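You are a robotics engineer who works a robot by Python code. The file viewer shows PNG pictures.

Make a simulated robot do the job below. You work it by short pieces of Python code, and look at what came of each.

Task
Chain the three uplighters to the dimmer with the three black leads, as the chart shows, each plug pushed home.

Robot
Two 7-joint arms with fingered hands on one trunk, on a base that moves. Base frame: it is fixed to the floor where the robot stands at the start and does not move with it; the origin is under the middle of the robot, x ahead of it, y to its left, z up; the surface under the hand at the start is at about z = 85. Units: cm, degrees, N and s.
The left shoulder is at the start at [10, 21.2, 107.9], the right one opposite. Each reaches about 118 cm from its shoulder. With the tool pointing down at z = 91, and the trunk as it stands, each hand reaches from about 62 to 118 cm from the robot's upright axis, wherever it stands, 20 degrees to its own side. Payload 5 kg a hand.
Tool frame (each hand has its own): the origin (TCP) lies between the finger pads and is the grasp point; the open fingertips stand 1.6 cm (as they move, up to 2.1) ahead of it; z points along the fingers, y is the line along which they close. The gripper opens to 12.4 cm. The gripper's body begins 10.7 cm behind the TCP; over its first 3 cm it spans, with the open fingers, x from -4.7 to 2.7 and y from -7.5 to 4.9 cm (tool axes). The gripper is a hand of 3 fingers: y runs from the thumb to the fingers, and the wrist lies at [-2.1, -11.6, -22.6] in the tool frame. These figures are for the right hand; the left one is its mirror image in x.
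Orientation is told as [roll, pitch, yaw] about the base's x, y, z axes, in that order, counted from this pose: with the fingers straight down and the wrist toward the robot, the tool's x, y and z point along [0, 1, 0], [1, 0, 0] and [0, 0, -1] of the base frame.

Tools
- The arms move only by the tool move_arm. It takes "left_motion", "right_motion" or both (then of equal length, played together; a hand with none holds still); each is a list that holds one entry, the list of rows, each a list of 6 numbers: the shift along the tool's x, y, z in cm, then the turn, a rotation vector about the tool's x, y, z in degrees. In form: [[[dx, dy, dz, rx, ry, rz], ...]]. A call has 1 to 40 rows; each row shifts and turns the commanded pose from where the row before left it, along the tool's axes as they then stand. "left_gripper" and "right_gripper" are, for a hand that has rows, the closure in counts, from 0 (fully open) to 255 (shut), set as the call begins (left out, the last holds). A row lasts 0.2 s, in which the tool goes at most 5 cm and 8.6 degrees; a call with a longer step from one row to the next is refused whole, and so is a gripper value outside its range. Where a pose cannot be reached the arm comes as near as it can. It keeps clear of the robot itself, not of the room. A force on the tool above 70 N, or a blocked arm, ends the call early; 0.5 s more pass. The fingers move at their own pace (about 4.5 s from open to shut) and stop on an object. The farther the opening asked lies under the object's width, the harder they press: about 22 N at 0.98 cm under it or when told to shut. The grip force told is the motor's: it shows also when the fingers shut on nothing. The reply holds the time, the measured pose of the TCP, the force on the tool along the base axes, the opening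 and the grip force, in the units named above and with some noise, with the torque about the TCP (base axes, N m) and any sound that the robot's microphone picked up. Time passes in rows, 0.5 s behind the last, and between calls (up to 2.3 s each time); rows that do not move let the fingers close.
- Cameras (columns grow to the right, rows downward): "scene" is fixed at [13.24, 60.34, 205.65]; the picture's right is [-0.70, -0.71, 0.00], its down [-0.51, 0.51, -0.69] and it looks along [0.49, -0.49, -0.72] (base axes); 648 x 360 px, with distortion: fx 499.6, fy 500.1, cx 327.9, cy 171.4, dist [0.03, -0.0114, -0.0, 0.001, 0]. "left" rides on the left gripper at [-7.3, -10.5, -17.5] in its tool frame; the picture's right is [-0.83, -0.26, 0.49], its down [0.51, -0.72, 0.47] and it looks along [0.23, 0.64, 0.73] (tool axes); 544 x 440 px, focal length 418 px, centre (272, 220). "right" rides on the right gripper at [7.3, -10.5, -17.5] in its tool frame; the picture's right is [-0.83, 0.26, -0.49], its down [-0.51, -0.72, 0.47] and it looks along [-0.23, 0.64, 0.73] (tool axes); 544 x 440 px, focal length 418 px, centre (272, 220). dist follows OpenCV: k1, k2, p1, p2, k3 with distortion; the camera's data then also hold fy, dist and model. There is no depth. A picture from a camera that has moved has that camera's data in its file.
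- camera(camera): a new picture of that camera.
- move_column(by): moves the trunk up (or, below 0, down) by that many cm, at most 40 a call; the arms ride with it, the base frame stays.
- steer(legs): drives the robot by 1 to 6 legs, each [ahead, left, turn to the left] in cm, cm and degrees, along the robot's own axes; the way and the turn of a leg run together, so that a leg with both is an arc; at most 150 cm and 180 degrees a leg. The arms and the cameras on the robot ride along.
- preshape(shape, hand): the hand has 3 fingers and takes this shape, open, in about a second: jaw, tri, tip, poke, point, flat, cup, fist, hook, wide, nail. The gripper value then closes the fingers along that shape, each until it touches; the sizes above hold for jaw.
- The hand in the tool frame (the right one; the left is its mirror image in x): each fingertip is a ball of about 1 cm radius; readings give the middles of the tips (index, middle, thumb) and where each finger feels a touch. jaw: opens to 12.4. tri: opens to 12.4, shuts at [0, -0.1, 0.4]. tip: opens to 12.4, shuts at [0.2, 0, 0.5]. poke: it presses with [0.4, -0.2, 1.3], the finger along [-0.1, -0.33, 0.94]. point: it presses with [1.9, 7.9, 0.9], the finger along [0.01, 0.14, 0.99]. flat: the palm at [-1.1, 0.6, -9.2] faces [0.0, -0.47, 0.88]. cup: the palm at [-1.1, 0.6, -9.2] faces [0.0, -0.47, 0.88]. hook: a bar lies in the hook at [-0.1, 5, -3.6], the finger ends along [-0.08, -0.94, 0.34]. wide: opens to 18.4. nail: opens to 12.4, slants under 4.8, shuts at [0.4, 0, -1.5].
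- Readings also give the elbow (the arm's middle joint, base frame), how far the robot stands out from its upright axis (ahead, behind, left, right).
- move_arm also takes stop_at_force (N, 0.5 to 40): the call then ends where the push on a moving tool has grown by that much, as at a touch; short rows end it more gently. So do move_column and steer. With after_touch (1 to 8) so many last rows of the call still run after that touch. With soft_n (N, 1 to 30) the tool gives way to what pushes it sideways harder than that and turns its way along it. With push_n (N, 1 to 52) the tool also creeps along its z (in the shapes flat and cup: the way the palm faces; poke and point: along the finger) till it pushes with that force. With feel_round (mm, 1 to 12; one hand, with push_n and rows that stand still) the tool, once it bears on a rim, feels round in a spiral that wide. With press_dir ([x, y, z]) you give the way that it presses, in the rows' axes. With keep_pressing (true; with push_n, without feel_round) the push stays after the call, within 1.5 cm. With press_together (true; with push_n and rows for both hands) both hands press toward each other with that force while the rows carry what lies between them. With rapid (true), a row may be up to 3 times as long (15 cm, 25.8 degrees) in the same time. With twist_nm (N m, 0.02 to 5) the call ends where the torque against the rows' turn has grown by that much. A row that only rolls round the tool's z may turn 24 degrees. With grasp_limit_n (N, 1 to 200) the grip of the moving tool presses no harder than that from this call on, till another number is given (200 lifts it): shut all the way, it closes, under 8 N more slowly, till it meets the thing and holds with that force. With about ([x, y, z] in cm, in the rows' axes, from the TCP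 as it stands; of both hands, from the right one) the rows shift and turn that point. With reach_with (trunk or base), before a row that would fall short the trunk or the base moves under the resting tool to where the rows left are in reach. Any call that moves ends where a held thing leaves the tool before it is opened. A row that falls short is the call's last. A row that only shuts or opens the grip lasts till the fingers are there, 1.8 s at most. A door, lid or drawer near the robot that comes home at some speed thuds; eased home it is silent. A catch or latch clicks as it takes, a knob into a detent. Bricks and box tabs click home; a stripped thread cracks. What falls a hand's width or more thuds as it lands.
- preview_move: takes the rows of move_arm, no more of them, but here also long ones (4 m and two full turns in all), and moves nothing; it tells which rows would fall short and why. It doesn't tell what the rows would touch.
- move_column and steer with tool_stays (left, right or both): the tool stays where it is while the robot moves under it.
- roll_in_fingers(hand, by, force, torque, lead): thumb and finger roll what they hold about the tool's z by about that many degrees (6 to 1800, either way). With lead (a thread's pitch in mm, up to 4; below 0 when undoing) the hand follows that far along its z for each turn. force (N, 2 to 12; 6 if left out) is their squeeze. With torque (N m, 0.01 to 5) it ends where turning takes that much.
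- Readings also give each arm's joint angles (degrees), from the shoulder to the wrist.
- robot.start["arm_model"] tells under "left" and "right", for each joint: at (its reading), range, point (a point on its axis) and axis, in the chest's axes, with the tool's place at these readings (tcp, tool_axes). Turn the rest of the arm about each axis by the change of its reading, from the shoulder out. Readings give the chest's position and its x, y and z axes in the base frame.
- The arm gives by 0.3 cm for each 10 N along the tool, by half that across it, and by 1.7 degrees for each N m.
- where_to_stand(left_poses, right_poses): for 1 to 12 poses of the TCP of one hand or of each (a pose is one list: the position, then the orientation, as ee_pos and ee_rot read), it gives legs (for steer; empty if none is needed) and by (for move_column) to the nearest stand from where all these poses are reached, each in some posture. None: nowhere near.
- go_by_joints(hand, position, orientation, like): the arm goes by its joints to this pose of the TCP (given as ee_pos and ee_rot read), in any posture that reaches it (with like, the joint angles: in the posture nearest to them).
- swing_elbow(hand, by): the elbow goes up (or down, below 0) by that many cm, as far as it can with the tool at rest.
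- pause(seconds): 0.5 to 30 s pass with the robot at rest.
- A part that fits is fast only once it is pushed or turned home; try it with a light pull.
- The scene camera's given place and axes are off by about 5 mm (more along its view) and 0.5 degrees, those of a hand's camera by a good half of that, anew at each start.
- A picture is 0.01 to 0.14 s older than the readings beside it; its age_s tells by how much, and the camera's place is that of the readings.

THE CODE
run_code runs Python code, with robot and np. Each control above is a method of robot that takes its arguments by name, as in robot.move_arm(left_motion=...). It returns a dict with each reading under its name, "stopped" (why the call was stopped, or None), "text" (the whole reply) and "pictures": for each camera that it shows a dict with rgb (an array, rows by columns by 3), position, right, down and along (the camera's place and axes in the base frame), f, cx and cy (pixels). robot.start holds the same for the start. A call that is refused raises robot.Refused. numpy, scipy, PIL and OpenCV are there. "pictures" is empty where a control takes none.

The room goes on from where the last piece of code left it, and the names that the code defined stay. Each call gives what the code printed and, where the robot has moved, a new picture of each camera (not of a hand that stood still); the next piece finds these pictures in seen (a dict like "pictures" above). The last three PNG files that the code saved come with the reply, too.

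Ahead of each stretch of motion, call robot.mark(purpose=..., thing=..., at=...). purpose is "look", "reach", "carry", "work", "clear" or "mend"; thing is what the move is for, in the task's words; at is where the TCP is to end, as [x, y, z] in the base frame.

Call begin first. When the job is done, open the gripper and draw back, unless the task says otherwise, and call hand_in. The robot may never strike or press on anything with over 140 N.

Request:
begin()

```text
The code runs in /workdir/runs/start0.
t: 0.0
left_ee_pos: [64.44, 25.56, 118.94]
left_ee_rot: [0.0, 0.0, 0.0]
left_ft_force: [0.1, 0.3, -0.4]
left_wrist_torque: [0.0, -0.03, 0.03]
left_gripper_width: 12.38
left_grasp_force: 0.0
left_shape: jaw
left_fingertips: [[-0.89, 7.1, 0.33], [1.59, 7.04, 0.45], [-0.02, -7.24, 0.18]]
left_joint angles: [126.0, 51.7, -40.8, 116.2, 76.5, -115.2, 51.7]
left_elbow: [41.64, 57.16, 109.96]
right_ee_pos: [59.95, -29.44, 119.72]
right_ee_rot: [0.0, 0.0, 0.0]
right_ft_force: [0.5, 0.6, -0.5]
right_wrist_torque: [0.01, -0.04, 0.0]
right_gripper_width: 12.37
right_grasp_force: 0.0
right_shape: jaw
right_fingertips: [[1.01, 7.16, 0.36], [-1.6, 7.16, 0.49], [-0.02, -7.2, 0.18]]
right_joint angles: [126.6, 58.1, -38.5, 119.7, -97.8, 115.2, -128.7]
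right_elbow: [37.06, -60.67, 110.97]
trunk travel left (down, up): [-26.8, 29.6]
robot x, y, heading: [0.02, -0.25, 0.1]
stands out: [74.0, 29.8, 66.9, 70.2]
chest position: [8.48, -0.03, 109.01]
chest axes: [[0.8038, 0.0, -0.5949], [0.0, 1.0, 0.0], [0.5949, 0.0, 0.8038]]
at 0 s; pictures: scene, right, left
```

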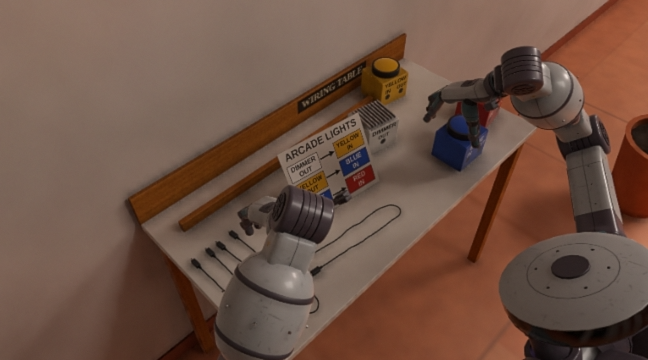

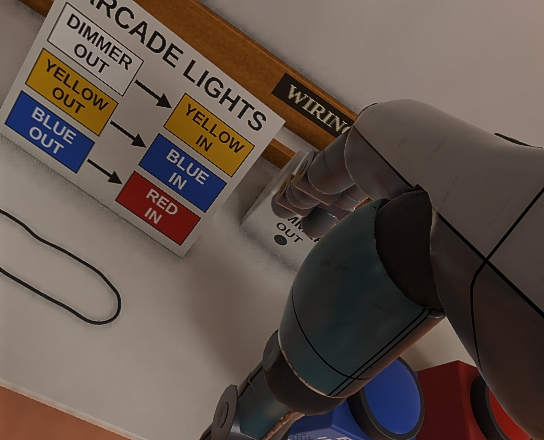

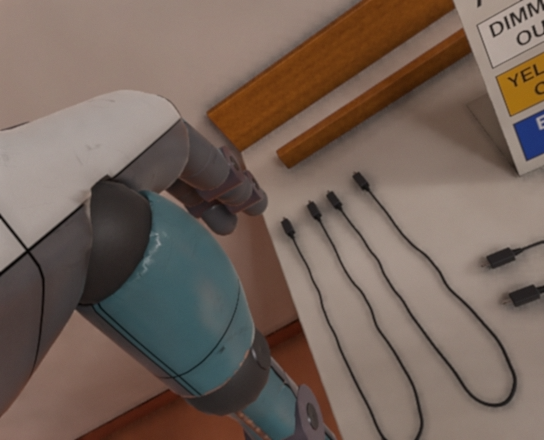

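```python
import numpy as np, cv2
from PIL import Image
print(robot.start.keys())
P=robot.start['pictures']
for k,v in P.items():
    print(k,{a:(b if a!='rgb' else b.shape) for a,b in v.items()})
def save(img,name,s=3,box=None):
    if box: img=img[box[1]:box[3],box[0]:box[2]]
    Image.fromarray(cv2.resize(np.asarray(img).astype(np.uint8),None,fx=s,fy=s,interpolation=cv2.INTER_CUBIC)).save(name)
save(P['scene']['rgb'],'a.png',3)
save(P['scene']['rgb'],'b.png',6,(330,30,550,200))
save(P['left']['rgb'],'c.png',4,(260,150,544,440))
print(robot.start['arm_model'])
print([m for m in dir(robot) if not m.startswith('_')])
```

```text
dict_keys(['stopped', 'text', 't', 'left_ee_pos', 'left_ee_rot', 'left_ft_force', 'left_wrist_torque', 'left_gripper_width', 'left_grasp_force', 'left_shape', 'left_fingertips', 'left_joint angles', 'left_elbow', 'right_ee_pos', 'right_ee_rot', 'right_ft_force', 'right_wrist_torque', 'right_gripper_width', 'right_grasp_force', 'right_shape', 'right_fingertips', 'right_joint angles', 'right_elbow', 'trunk travel left (down, up)', 'robot x, y, heading', 'stands out', 'chest position', 'chest axes', 'pictures', 'arm_model'])
scene {'position': array([ 13.24,  60.34, 205.65]), 'right': array([-0.7034, -0.7108,  0.    ]), 'down': array([-0.5131,  0.5077, -0.692 ]), 'along': array([ 0.4919, -0.4868, -0.7219]), 'f': 499.6, 'cx': 327.9, 'cy': 171.4, 'fy': 500.1, 'dist': array([ 0.03  , -0.0114, -0.    ,  0.001 ,  0.    ]), 'model': 'radial', 'age_s': 0.063, 'rgb': (360, 648, 3)}
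right {'position': array([ 49.34, -22.15, 137.11]), 'right': array([ 0.2603, -0.8302,  0.4929]), 'down': array([-0.7214, -0.5065, -0.4723]), 'along': array([ 0.6418, -0.2327, -0.7308]), 'f': 417.6, 'cx': 272.0, 'cy': 220.0, 'age_s': 0.042, 'rgb': (440, 544, 3)}
left {'position': array([ 54.06,  18.29, 136.45]), 'right': array([-0.2613, -0.8301, -0.4926]), 'down': array([-0.722 ,  0.5069, -0.4711]), 'along': array([ 0.6407,  0.2325, -0.7318]), 'f': 417.6, 'cx': 272.0, 'cy': 220.0, 'age_s': 0.03, 'rgb': (440, 544, 3)}
{'left': {'at': [126.0, 51.68, -40.83, 116.23, 76.5, -115.17, 51.71], 'range': [[-66.0, 170.0], [-23.0, 147.0], [-147.0, 147.0], [2.0, 144.0], [-164.0, 164.0], [-115.0, 115.0], [-172.0, 172.0]], 'point': [[2.0, 12.79, 0.0], [2.0, 21.17, 0.0], [9.2, 32.43, 5.23], [25.89, 57.25, 20.72], [23.95, 49.09, 32.65], [16.48, 27.76, 52.42], [21.76, 27.76, 50.86]], 'axis': [[0.0, -1.0, 0.0], [-0.5879, 0.0, 0.809], [-0.5016, -0.7845, -0.3645], [0.8646, -0.4692, -0.1799], [0.2485, 0.7104, -0.6584], [-0.2228, -0.6196, -0.7526], [-0.9588, 0.0, 0.2839]], 'slides': [False, False, False, False, False, False, False], 'tcp': [39.21, 25.63, 41.18], 'tool_axes': [[0.0, 1.0, 0.0001], [0.8038, 0.0, 0.5949], [0.5949, 0.0001, -0.8038]]}, 'right': {'at': [126.65, 58.13, -38.52, 119.73, -97.81, 115.16, -128.68], 'range': [[-66.0, 170.0], [-23.0, 147.0], [-147.0, 147.0], [2.0, 144.0], [-164.0, 164.0], [-115.0, 115.0], [-172.0, 172.0]], 'point': [[2.0, -12.8, 0.0], [2.0, -21.17, 0.0], [8.08, -33.36, 4.52], [22.11, -60.62, 18.47], [19.87, -52.7, 30.5], [12.45, -31.47, 50.4], [17.72, -31.48, 48.85]], 'axis': [[0.0, -1.0, 0.0], [0.5969, 0.0, -0.8023], [0.4236, -0.8492, 0.3152], [-0.9048, -0.4131, 0.1031], [-0.2471, 0.7067, 0.6629], [-0.2206, 0.6251, -0.7487], [0.9591, -0.0007, -0.2832]], 'slides':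 [False, False, False, False, False, False, False], 'tcp': [35.18, -29.35, 39.18], 'tool_axes': [[0.0007, 1.0, 0.0], [0.8033, -0.0005, 0.5955], [0.5955, -0.0004, -0.8033]]}}
['Refused', 'start']
at 0 s; pictures: a.png, b.png, c.png
```

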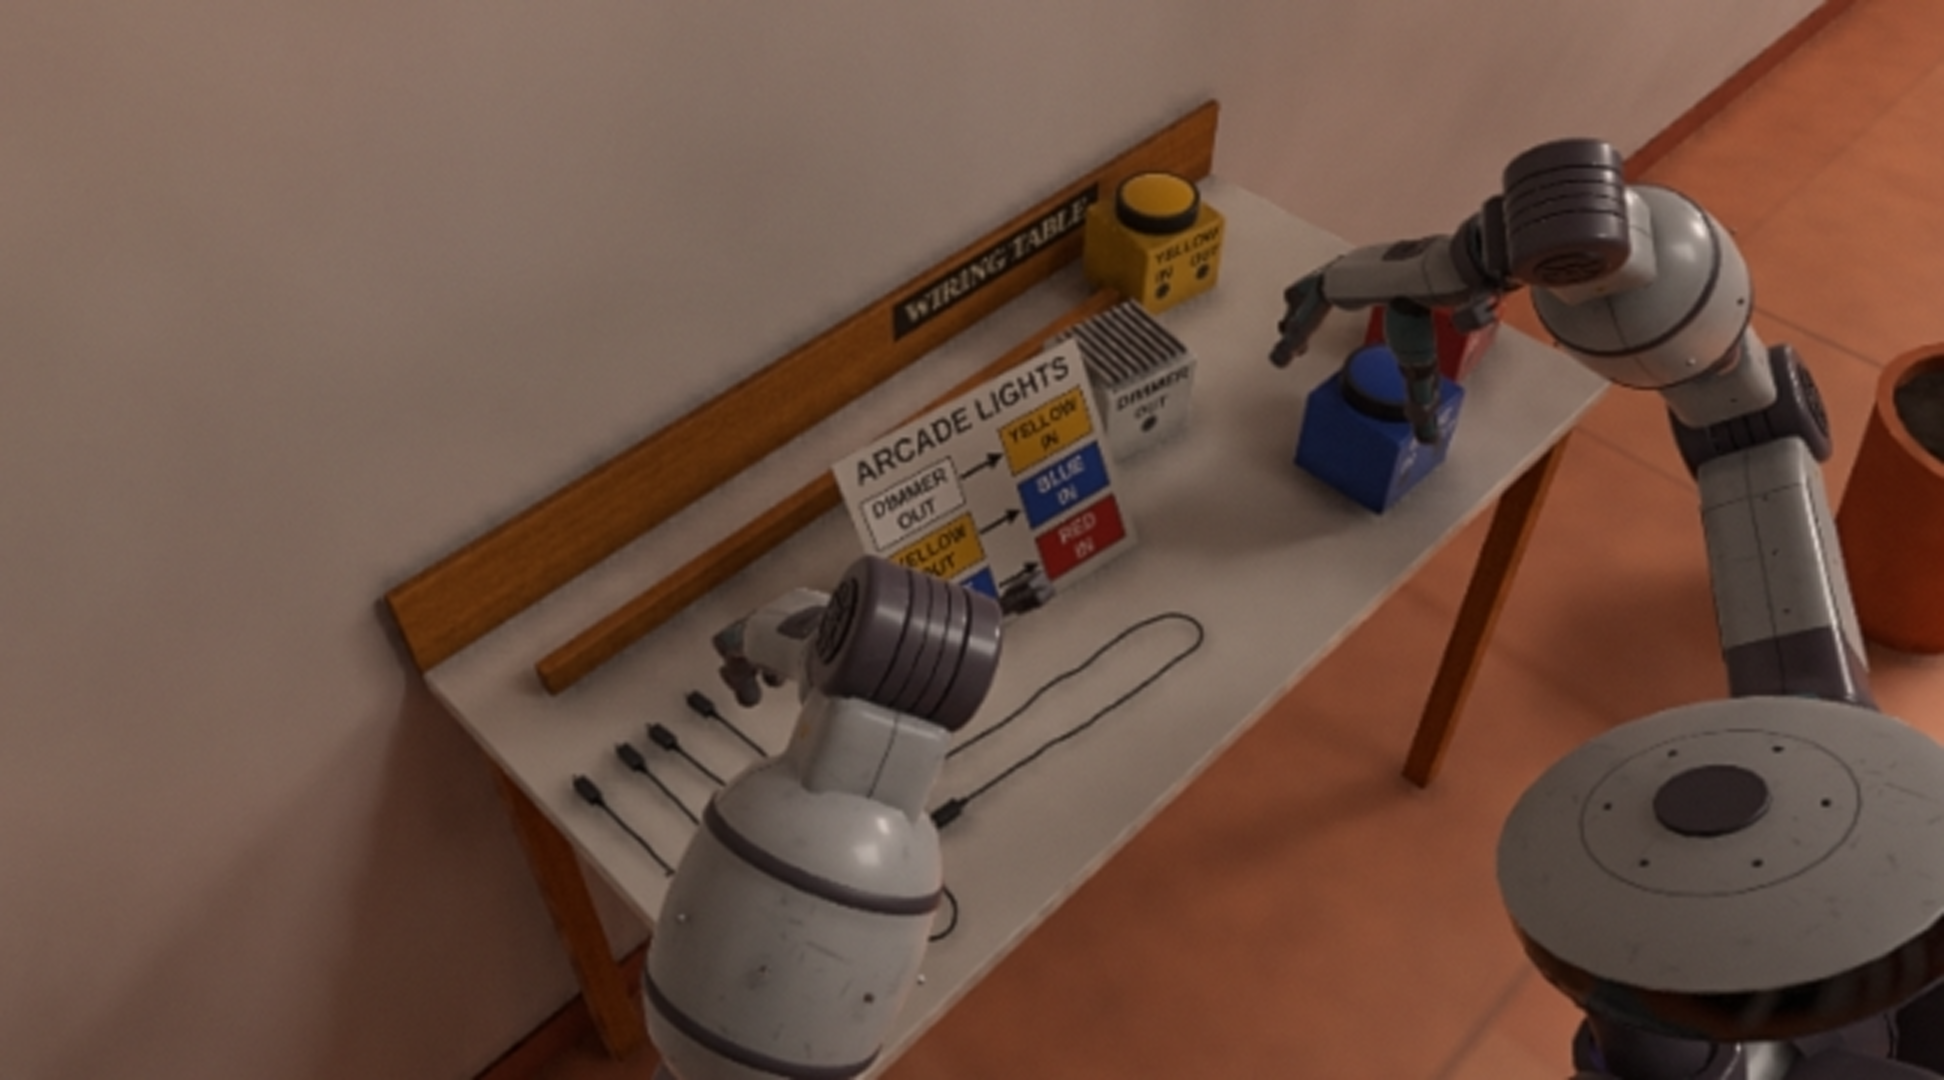

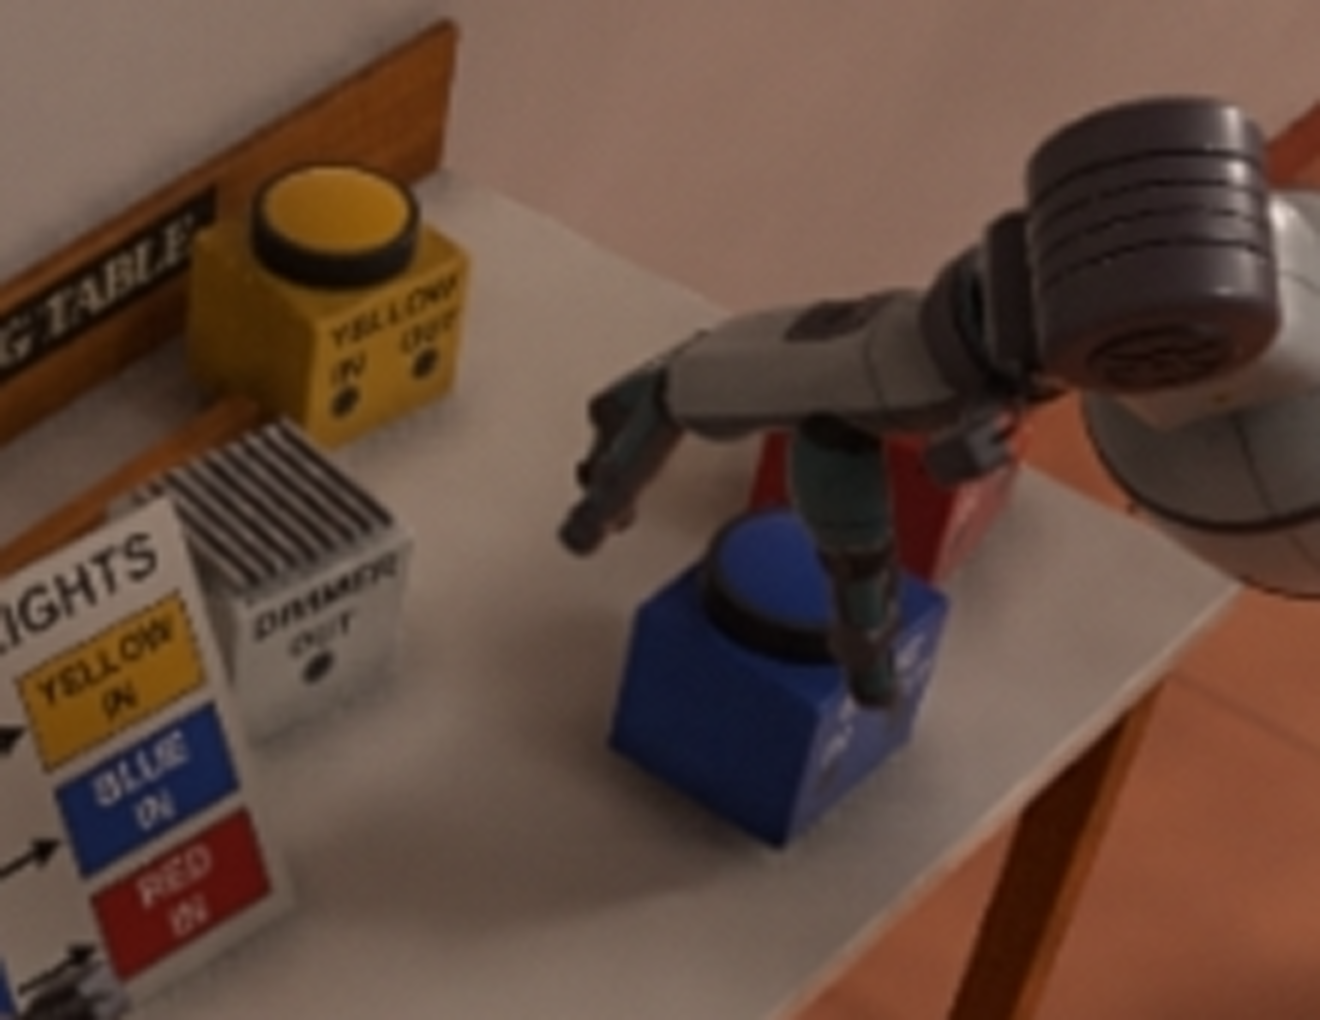

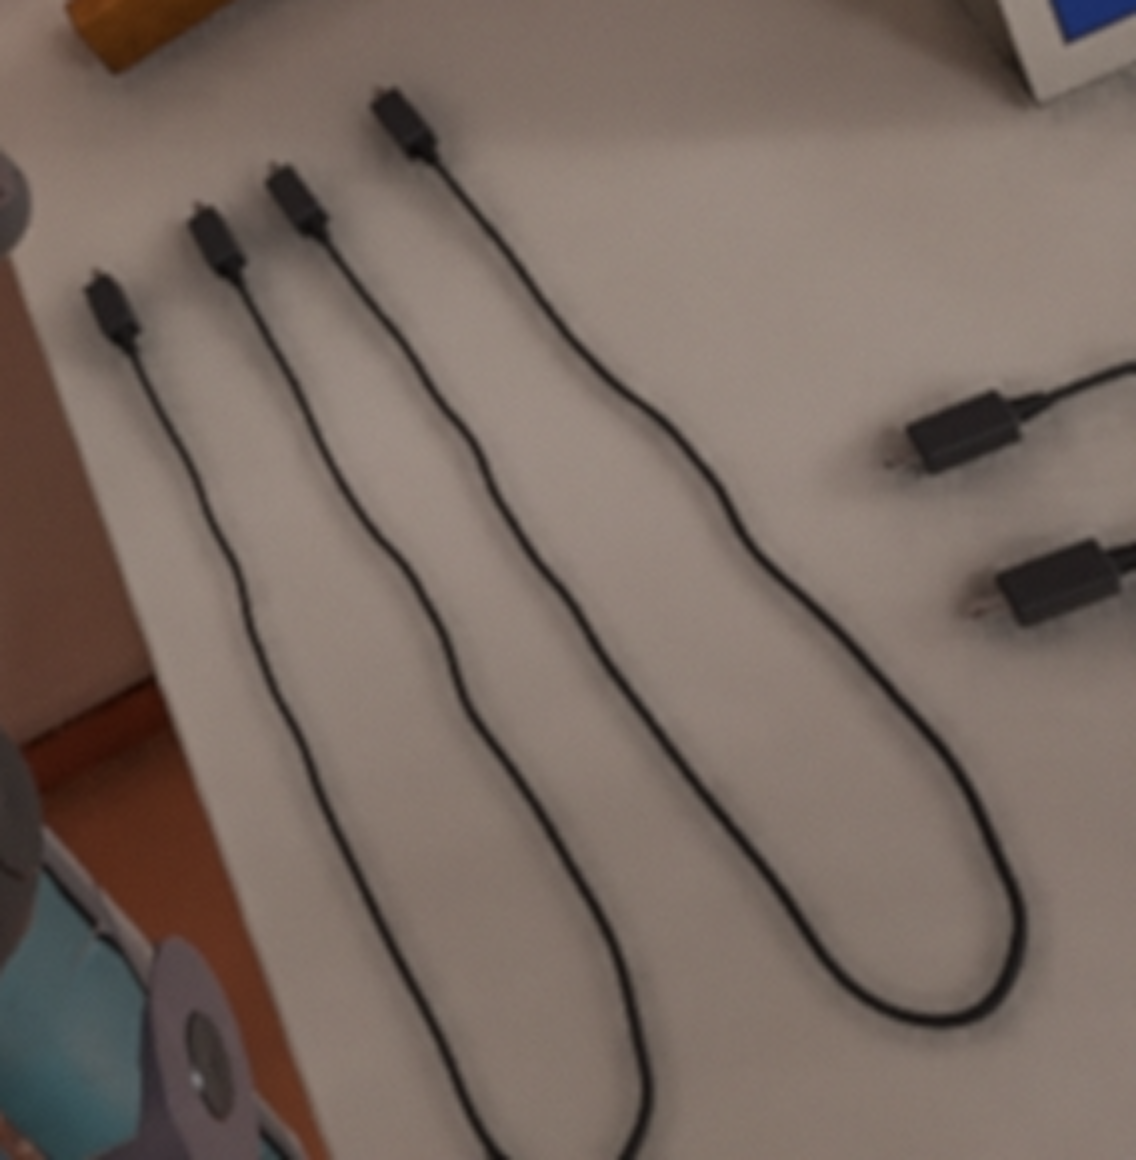

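```python
from scipy.spatial.transform import Rotation as Rot
np.set_printoptions(precision=2,suppress=True,linewidth=160)
def ray(c,u,v):
    if 'dist' in c:
        K=np.array([[c['f'],0,c['cx']],[0,c['fy'],c['cy']],[0,0,1.]])
        x,y=cv2.undistortPoints(np.array([[[u,v]]],float),K,np.array(c['dist'],float))[0,0]
    else: x,y=(u-c['cx'])/c['f'],(v-c['cy'])/c['f']
    d=x*np.array(c['right'])+y*np.array(c['down'])+np.array(c['along'])
    return np.array(c['position'],float),d/np.linalg.norm(d)
def onz(c,u,v,z):
    o,d=ray(c,u,v); return o+d*(z-o[2])/d[2]
def proj(c,p):
    q=np.atleast_2d(np.array(p,float))-c['position']
    x=q@c['right']/(q@c['along']); y=q@c['down']/(q@c['along'])
    if 'dist' in c:
        k1,k2,p1,p2,k3=c['dist']; r2=x*x+y*y; g=1+k1*r2+k2*r2*r2
        x,y=x*g+2*p1*x*y+p2*(r2+2*x*x), y*g+p1*(r2+2*y*y)+2*p2*x*y
    return np.squeeze(np.stack([c['f']*x+c['cx'],c.get('fy',c['f'])*y+c['cy']],1))
def tri(obs):
    A=np.zeros((3,3));b=np.zeros(3);rs=[]
    for c,u,v in obs:
        o,d=ray(c,u,v);M=np.eye(3)-np.outer(d,d);A+=M;b+=M@o;rs.append((o,M))
    p=np.linalg.solve(A,b)
    return p,np.array([np.linalg.norm(M@(p-o)) for o,M in rs])
def shot(cam,n=6):
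    ims=[]
    for i in range(n):
        r=robot.camera(camera=cam); c=r['pictures'][cam]; ims.append(c['rgb'].astype(np.float32))
    c=dict(c); c['rgb']=np.mean(ims,0); return c
def zoom(c,box,s,name,gain=1.0,gamma=1.0,pts=None,grid=10):
    img=np.asarray(c['rgb'],np.float32)[box[1]:box[3],box[0]:box[2]]
    img=np.clip(255*(np.clip(img*gain/255,0,1))**gamma,0,255)
    im=np.clip(cv2.resize(img,None,fx=s,fy=s,interpolation=cv2.INTER_CUBIC),0,255).astype(np.uint8).copy()
    if grid:
        for u in range(-(-box[0]//grid)*grid,box[2],grid):
            x=int((u-box[0]+.5)*s); cv2.line(im,(x,0),(x,8),(0,255,0),1); cv2.putText(im,str(u),(x-12,20),0,.4,(0,255,0),1)
        for v in range(-(-box[1]//grid)*grid,box[3],grid):
            y=int((v-box[1]+.5)*s); cv2.line(im,(0,y),(8,y),(0,255,0),1); cv2.putText(im,str(v),(10,y+4),0,.4,(0,255,0),1)
    if pts is not None:
        for u,v in np.atleast_2d(pts):
            cv2.drawMarker(im,(int((u-box[0]+.5)*s),int((v-box[1]+.5)*s)),(0,255,255),cv2.MARKER_CROSS,9,1)
    Image.fromarray(im).save(name); return im
r=robot.camera(camera='scene'); print(r.keys(), r['text'])
S0=shot('scene');L0=shot('left');R0=shot('right')
print(robot.camera(camera='scene')['text'])
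zoom(S0,(340,40,540,190),8,'a.png',1.5)
zoom(L0,(440,220,544,330),10,'b.png',1.6,.8)
zoom(R0,(0,0,544,440),3,'c.png',1.5,.8,grid=20)
```

```text
dict_keys(['stopped', 'text', 'taken', 'pictures']) taken
taken
at 0 s; pictures: a.png, b.png, c.png
```

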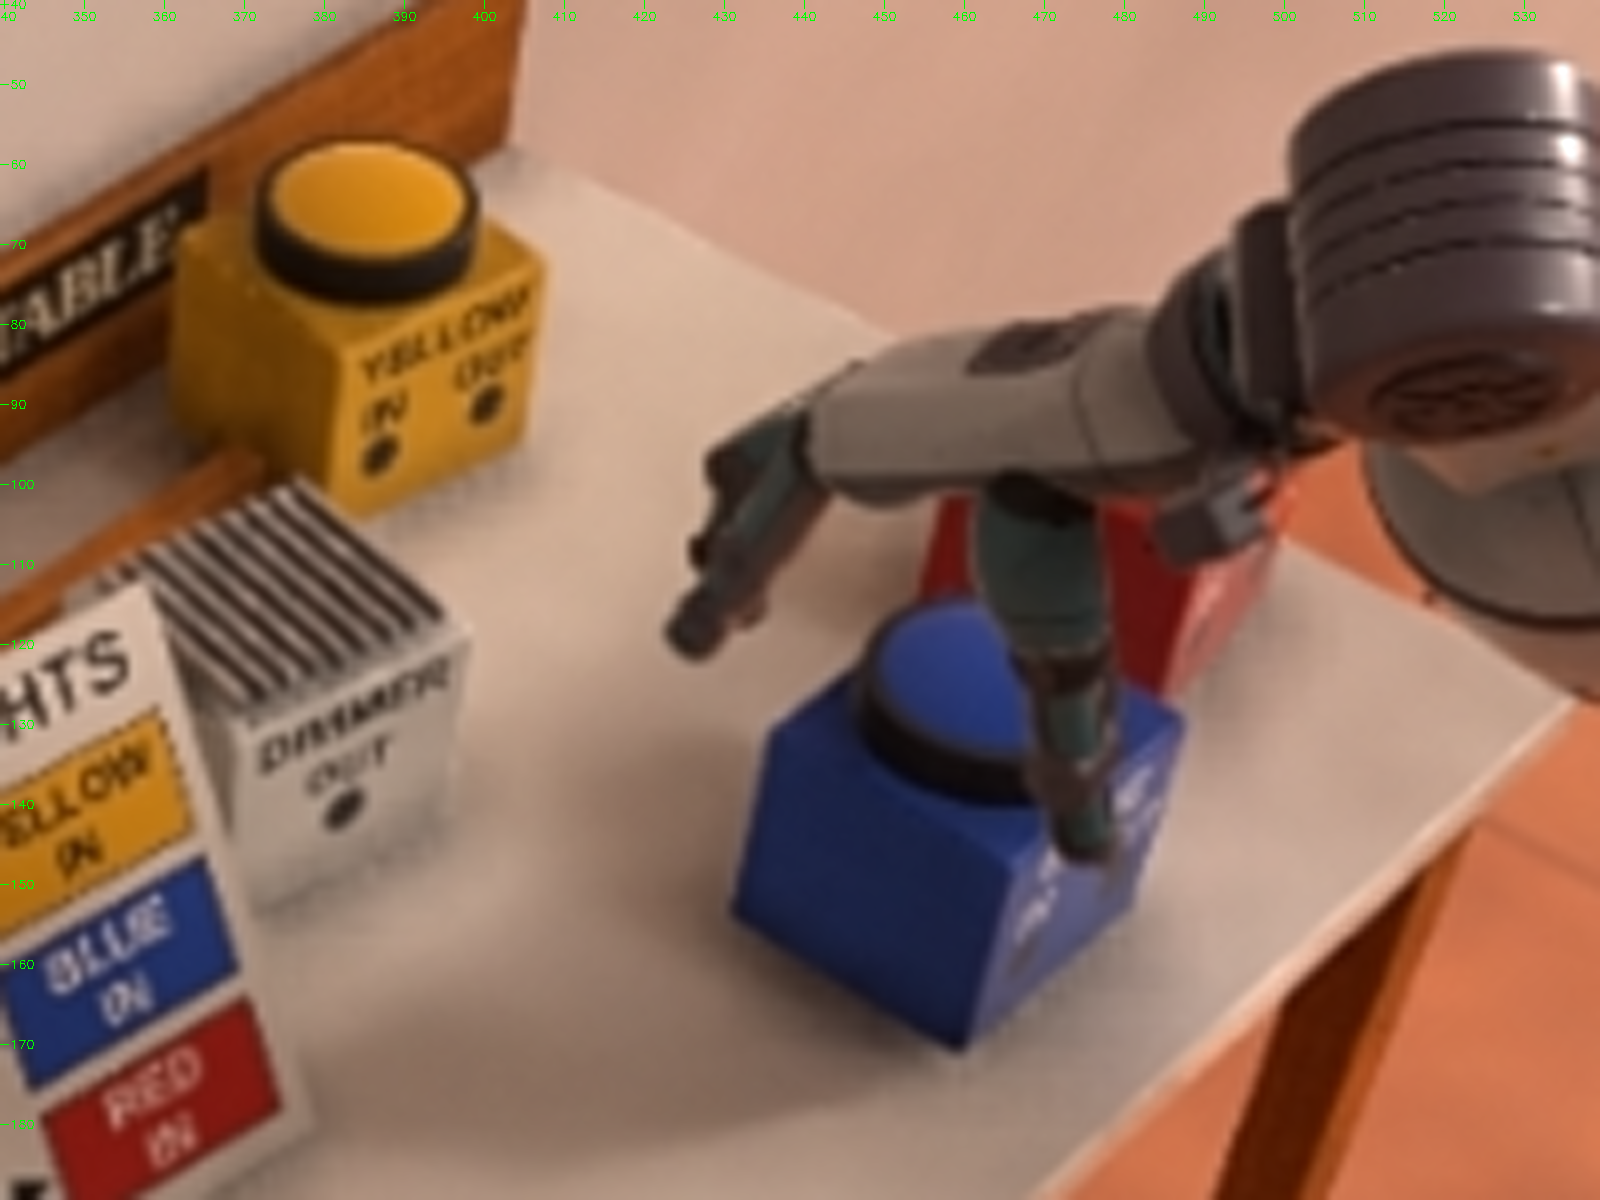

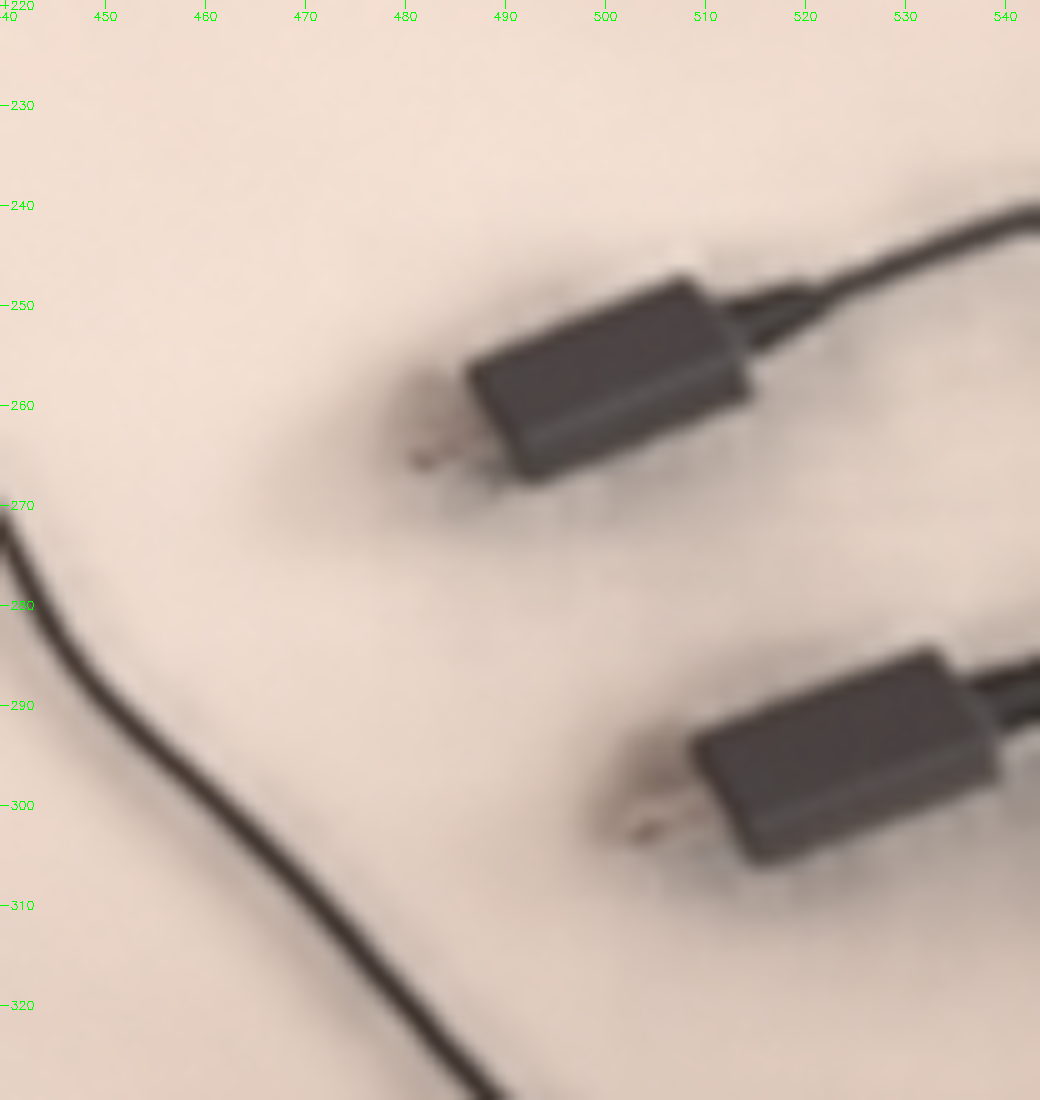

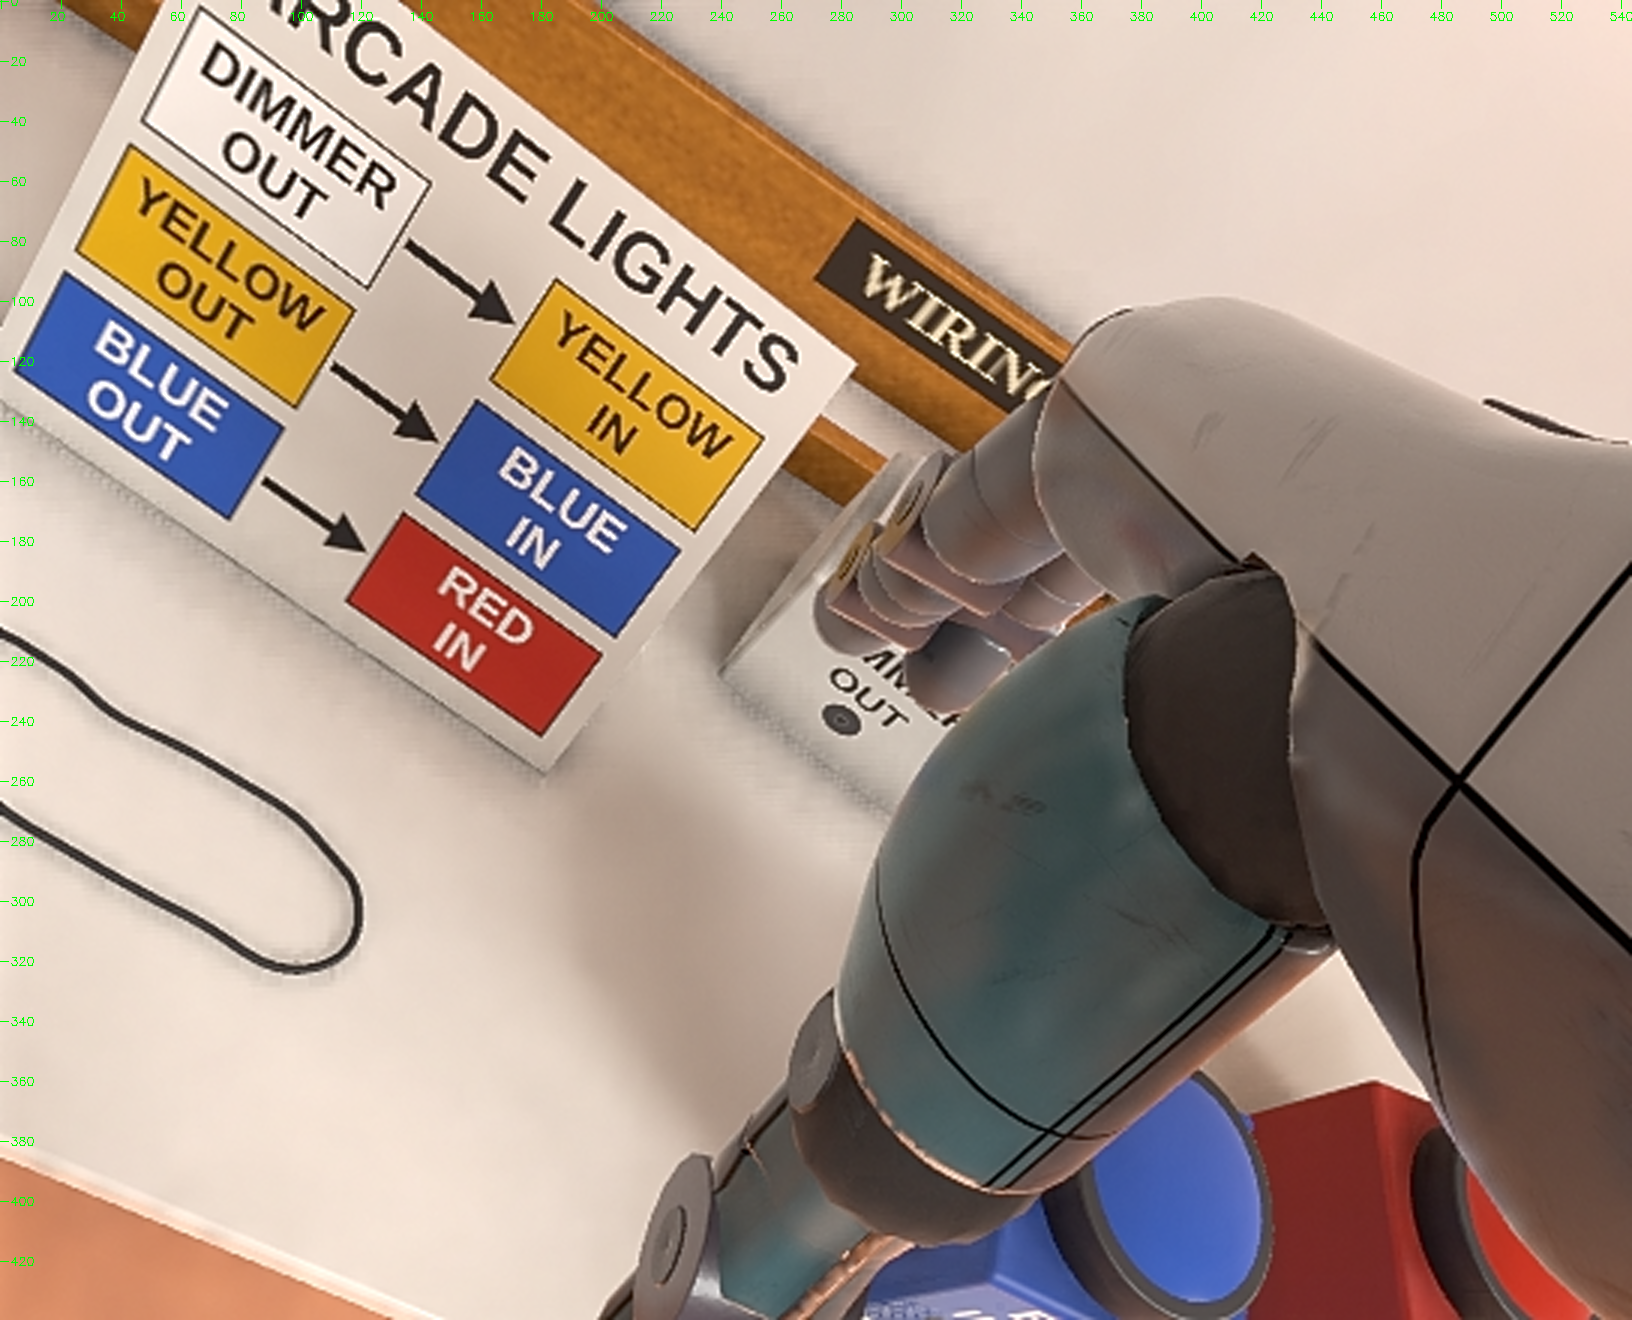

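```python
print('dimmer sock',tri([(S0,382.4,140.6),(R0,280,239.5)]))
print('chart corner',tri([(S0,378.5,181),(R0,181,257.5)]))
print('red label corner',tri([(S0,374.7,177.8),(R0,180,245)]))
for a,b in [((194.7,262.7),(287.5,227.3)),((209.5,252),(314,210.5)),((220.3,245.7),(334,200)),((233.3,234.3),(360.8,180.5))]:
    print('plug',tri([(S0,*a),(L0,*b)]))
for n,p in dict(tabFR=(536,127.5),tabBR=(403,58),tabBL=(142,226),tabF=(305,347),blueBL=(431,153.5),blueFL=(459.5,171),blueFR=(480.5,153),yelFL=(381,105.5),yelFR=(404.5,94.5),yelBL=(360.5,91),dimFL=(369.5,154.5),dimFR=(396,142)).items():
    print(n,onz(S0,*p,85))
def top(c,z,xr=(35,115),yr=(-75,70),s=10):
    xs=np.arange(xr[1],xr[0],-1/s); ys=np.arange(yr[1],yr[0],-1/s)
    X,Y=np.meshgrid(xs,ys,indexing='ij')
    pts=np.stack([X.ravel(),Y.ravel(),np.full(X.size,z)],1)
    uv=proj(c,pts); uv[(pts-c['position'])@c['along']<1]=-10
    uv=uv.reshape(X.shape+(2,)).astype(np.float32)
    return cv2.remap(np.asarray(c['rgb'],np.float32),uv[...,0],uv[...,1],cv2.INTER_CUBIC)
def topsave(im,name,xr=(35,115),yr=(-75,70),s=10,g=10,gain=1.4):
    im=np.clip(im*gain,0,255).astype(np.uint8).copy()
    ov=im.copy()
    for x in np.arange(np.ceil(xr[0]/g)*g,xr[1],g):
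        v=int(round((xr[1]-x)*s)); cv2.line(ov,(0,v),(im.shape[1],v),(0,255,0),1); cv2.putText(im,'%g'%x,(2,v-2),0,.45,(0,255,0),1); cv2.putText(ov,'%g'%x,(2,v-2),0,.45,(0,255,0),1)
    for y in np.arange(np.ceil(yr[0]/g)*g,yr[1],g):
        u=int(round((yr[1]-y)*s)); cv2.line(ov,(u,0),(u,im.shape[0]),(0,255,0),1); cv2.putText(im,'%g'%y,(u+2,12),0,.45,(0,255,0),1); cv2.putText(ov,'%g'%y,(u+2,12),0,.45,(0,255,0),1)
    Image.fromarray(cv2.addWeighted(im,.7,ov,.3,0)).save(name)
topsave(top(S0,85),'a.png')
topsave(np.maximum(top(L0,85),top(R0,85)),'b.png')
```

```text
dimmer sock (array([ 87.49, -39.04,  91.74]), array([0.58, 0.58]))
chart corner (array([ 78.86, -27.64,  87.69]), array([0.27, 0.27]))
red label corner (array([ 79.65, -26.61,  89.23]), array([0.37, 0.37]))
plug (array([94.4 , 31.87, 87.52]), array([0.35, 0.35]))
plug (array([94.32, 26.94, 87.77]), array([0.32, 0.32]))
plug (array([93.91, 23.52, 87.88]), array([0.27, 0.27]))
plug (array([94.07, 18.69, 88.45]), array([0.33, 0.33]))
tabFR [ 58.02 -90.19  85.  ]
tabBR [120.48 -90.79  85.  ]
tabBL [118.73  34.93  85.  ]
tabF [56.36 25.72 85.  ]
blueBL [ 76.47 -52.38  85.  ]
blueFL [ 64.68 -52.38  85.  ]
blueFR [ 64.62 -64.68  85.  ]
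yelFL [105.96 -59.98  85.  ]
yelFR [103.98 -71.64  85.  ]
yelBL [117.64 -61.08  85.  ]
dimFL [ 91.08 -36.92  85.  ]
dimFR [ 88.73 -48.29  85.  ]
at 0 s; pictures: a.png, b.png
```

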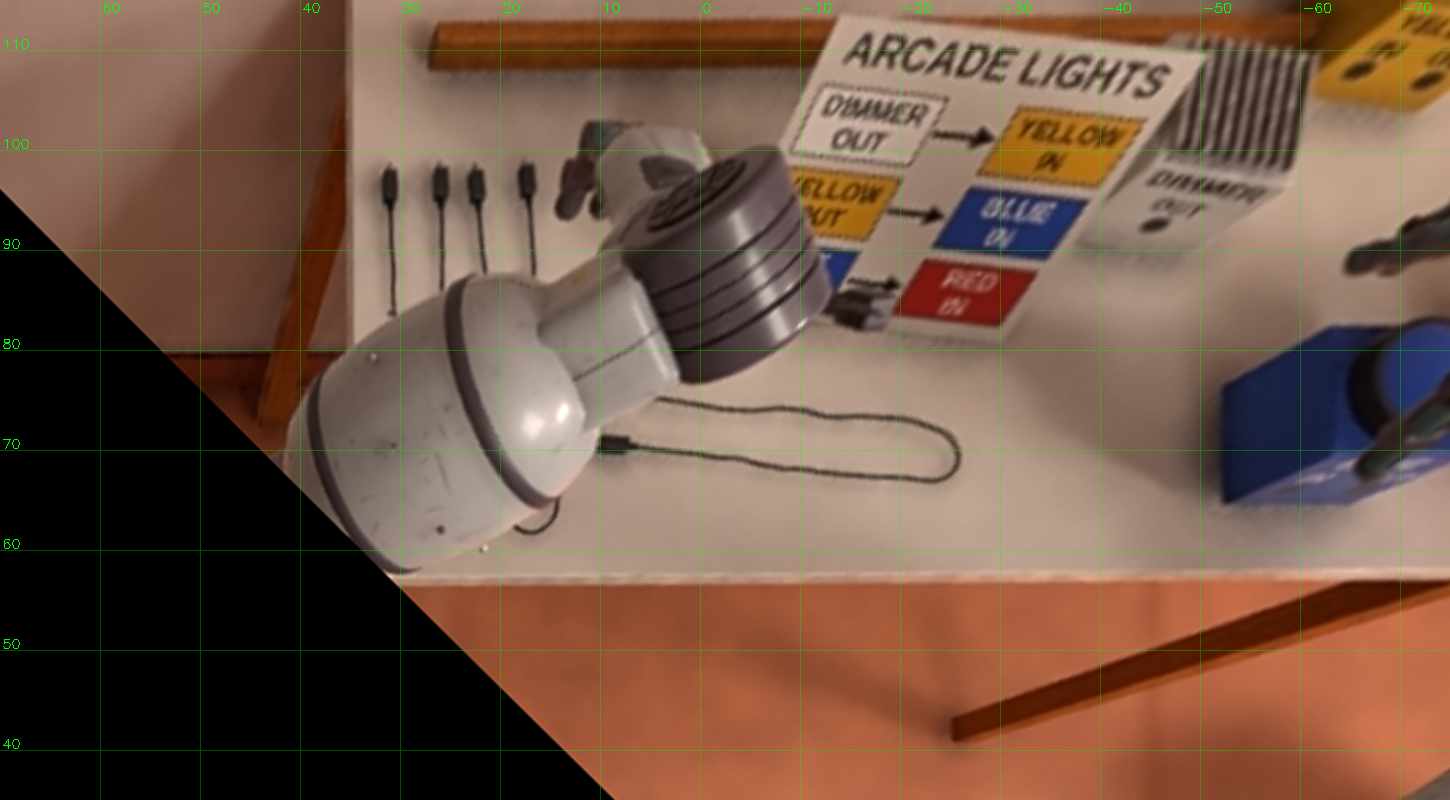

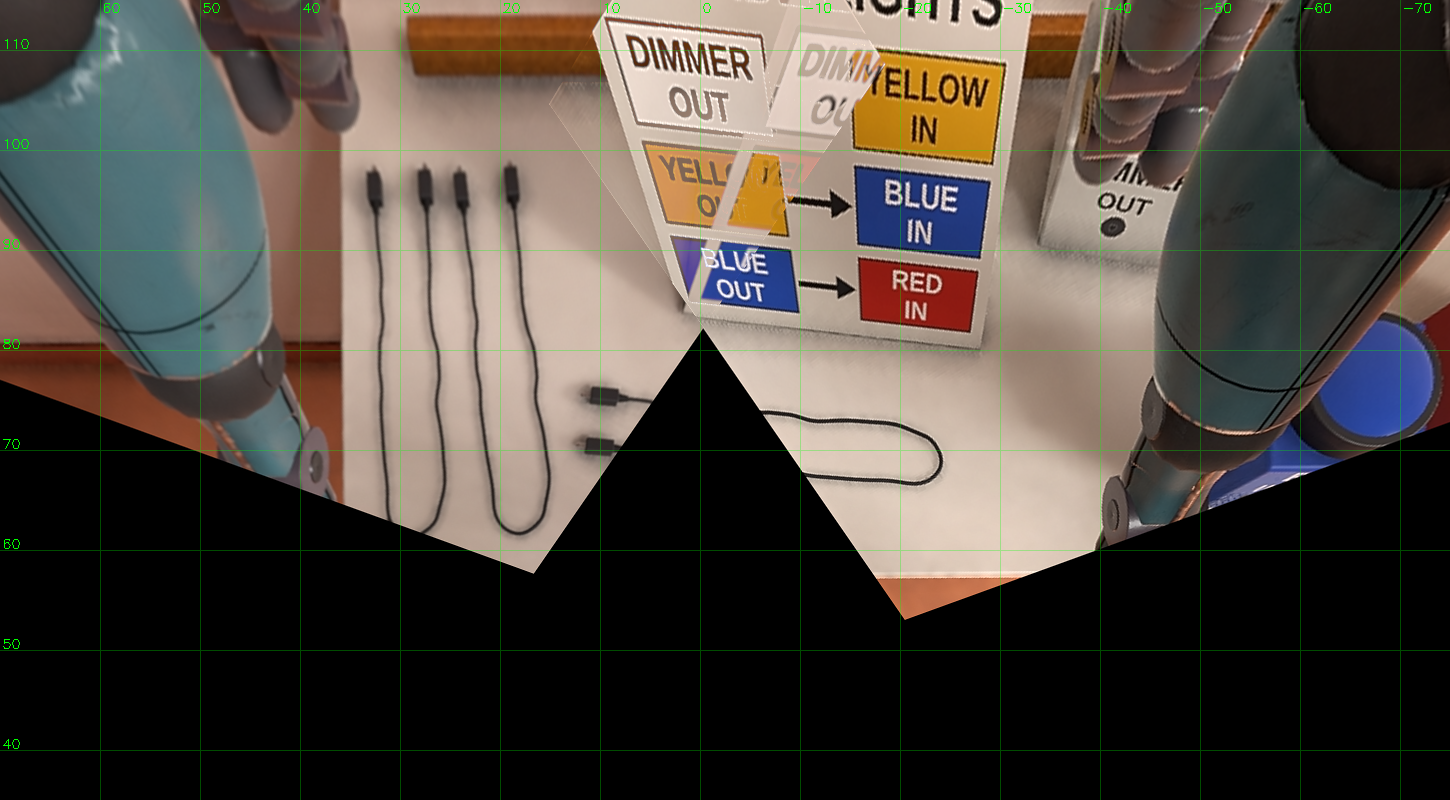

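```python
L0=shot('left',16)
zoom(L0,(275,160,385,250),12,'a.png',1.8,.7)
zoom(R0,(255,220,305,260),20,'b.png',1.8,.7,grid=5)
def height(c,u,v,xy):
    o,d=ray(c,u,v); t=((np.array(xy[:2])-o[:2])@d[:2])/(d[:2]@d[:2]); return o+t*d
print('blue top',height(S0,465.5,146.5,(64.68,-52.38)))
print('yel top',height(S0,382,83,(105.96,-59.98)))
print('dim top',height(S0,370.5,131,(91.08,-36.92)))
print('chart TR',tri([(S0,358,112.5),(R0,285.5,122.5)]))
z=tri([(S0,358,112.5),(R0,285.5,122.5)])[0][2]
print('chart TL',onz(S0,277,154,z))
def onplane(c,u,v,p,n):
    o,d=ray(c,u,v); n=np.array(n,float); return o+d*((np.array(p)-o)@n)/(d@n)
n=[np.cos(np.radians(-10)),np.sin(np.radians(-10)),0]
print(onplane(S0,387,96.3,(105.96,-59.98,85),n),onplane(S0,400.2,90,(105.96,-59.98,85),n))
p=onz(R0,239.5,224,85);p2=onz(R0,297,272,85);print(p,p2,onplane(R0,280,239.5,p,n))
print('red',onz(R0,457.5,360,96),onz(R0,418,370.5,85),onz(S0,485,127,85),onz(S0,498,112,85))
```

```text
blue top [ 64.88 -52.29  96.15]
yel top [106.31 -59.71  95.43]
dim top [ 91.33 -36.72  95.78]
chart TR (array([ 90.91, -29.54, 107.17]), array([0.67, 0.67]))
chart TL [ 95.29  -0.63 107.17]
[105.51 -62.53  88.24] [104.38 -68.95  88.39]
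[ 90.74 -33.8   85.  ] [ 88.25 -45.83  85.  ] [ 89.64 -40.04  88.25]
red [ 80.97 -69.46  96.  ] [ 83.15 -72.6   85.  ] [ 71.13 -77.41  85.  ] [ 72.47 -88.14  85.  ]
at 0 s; pictures: a.png, b.png
```

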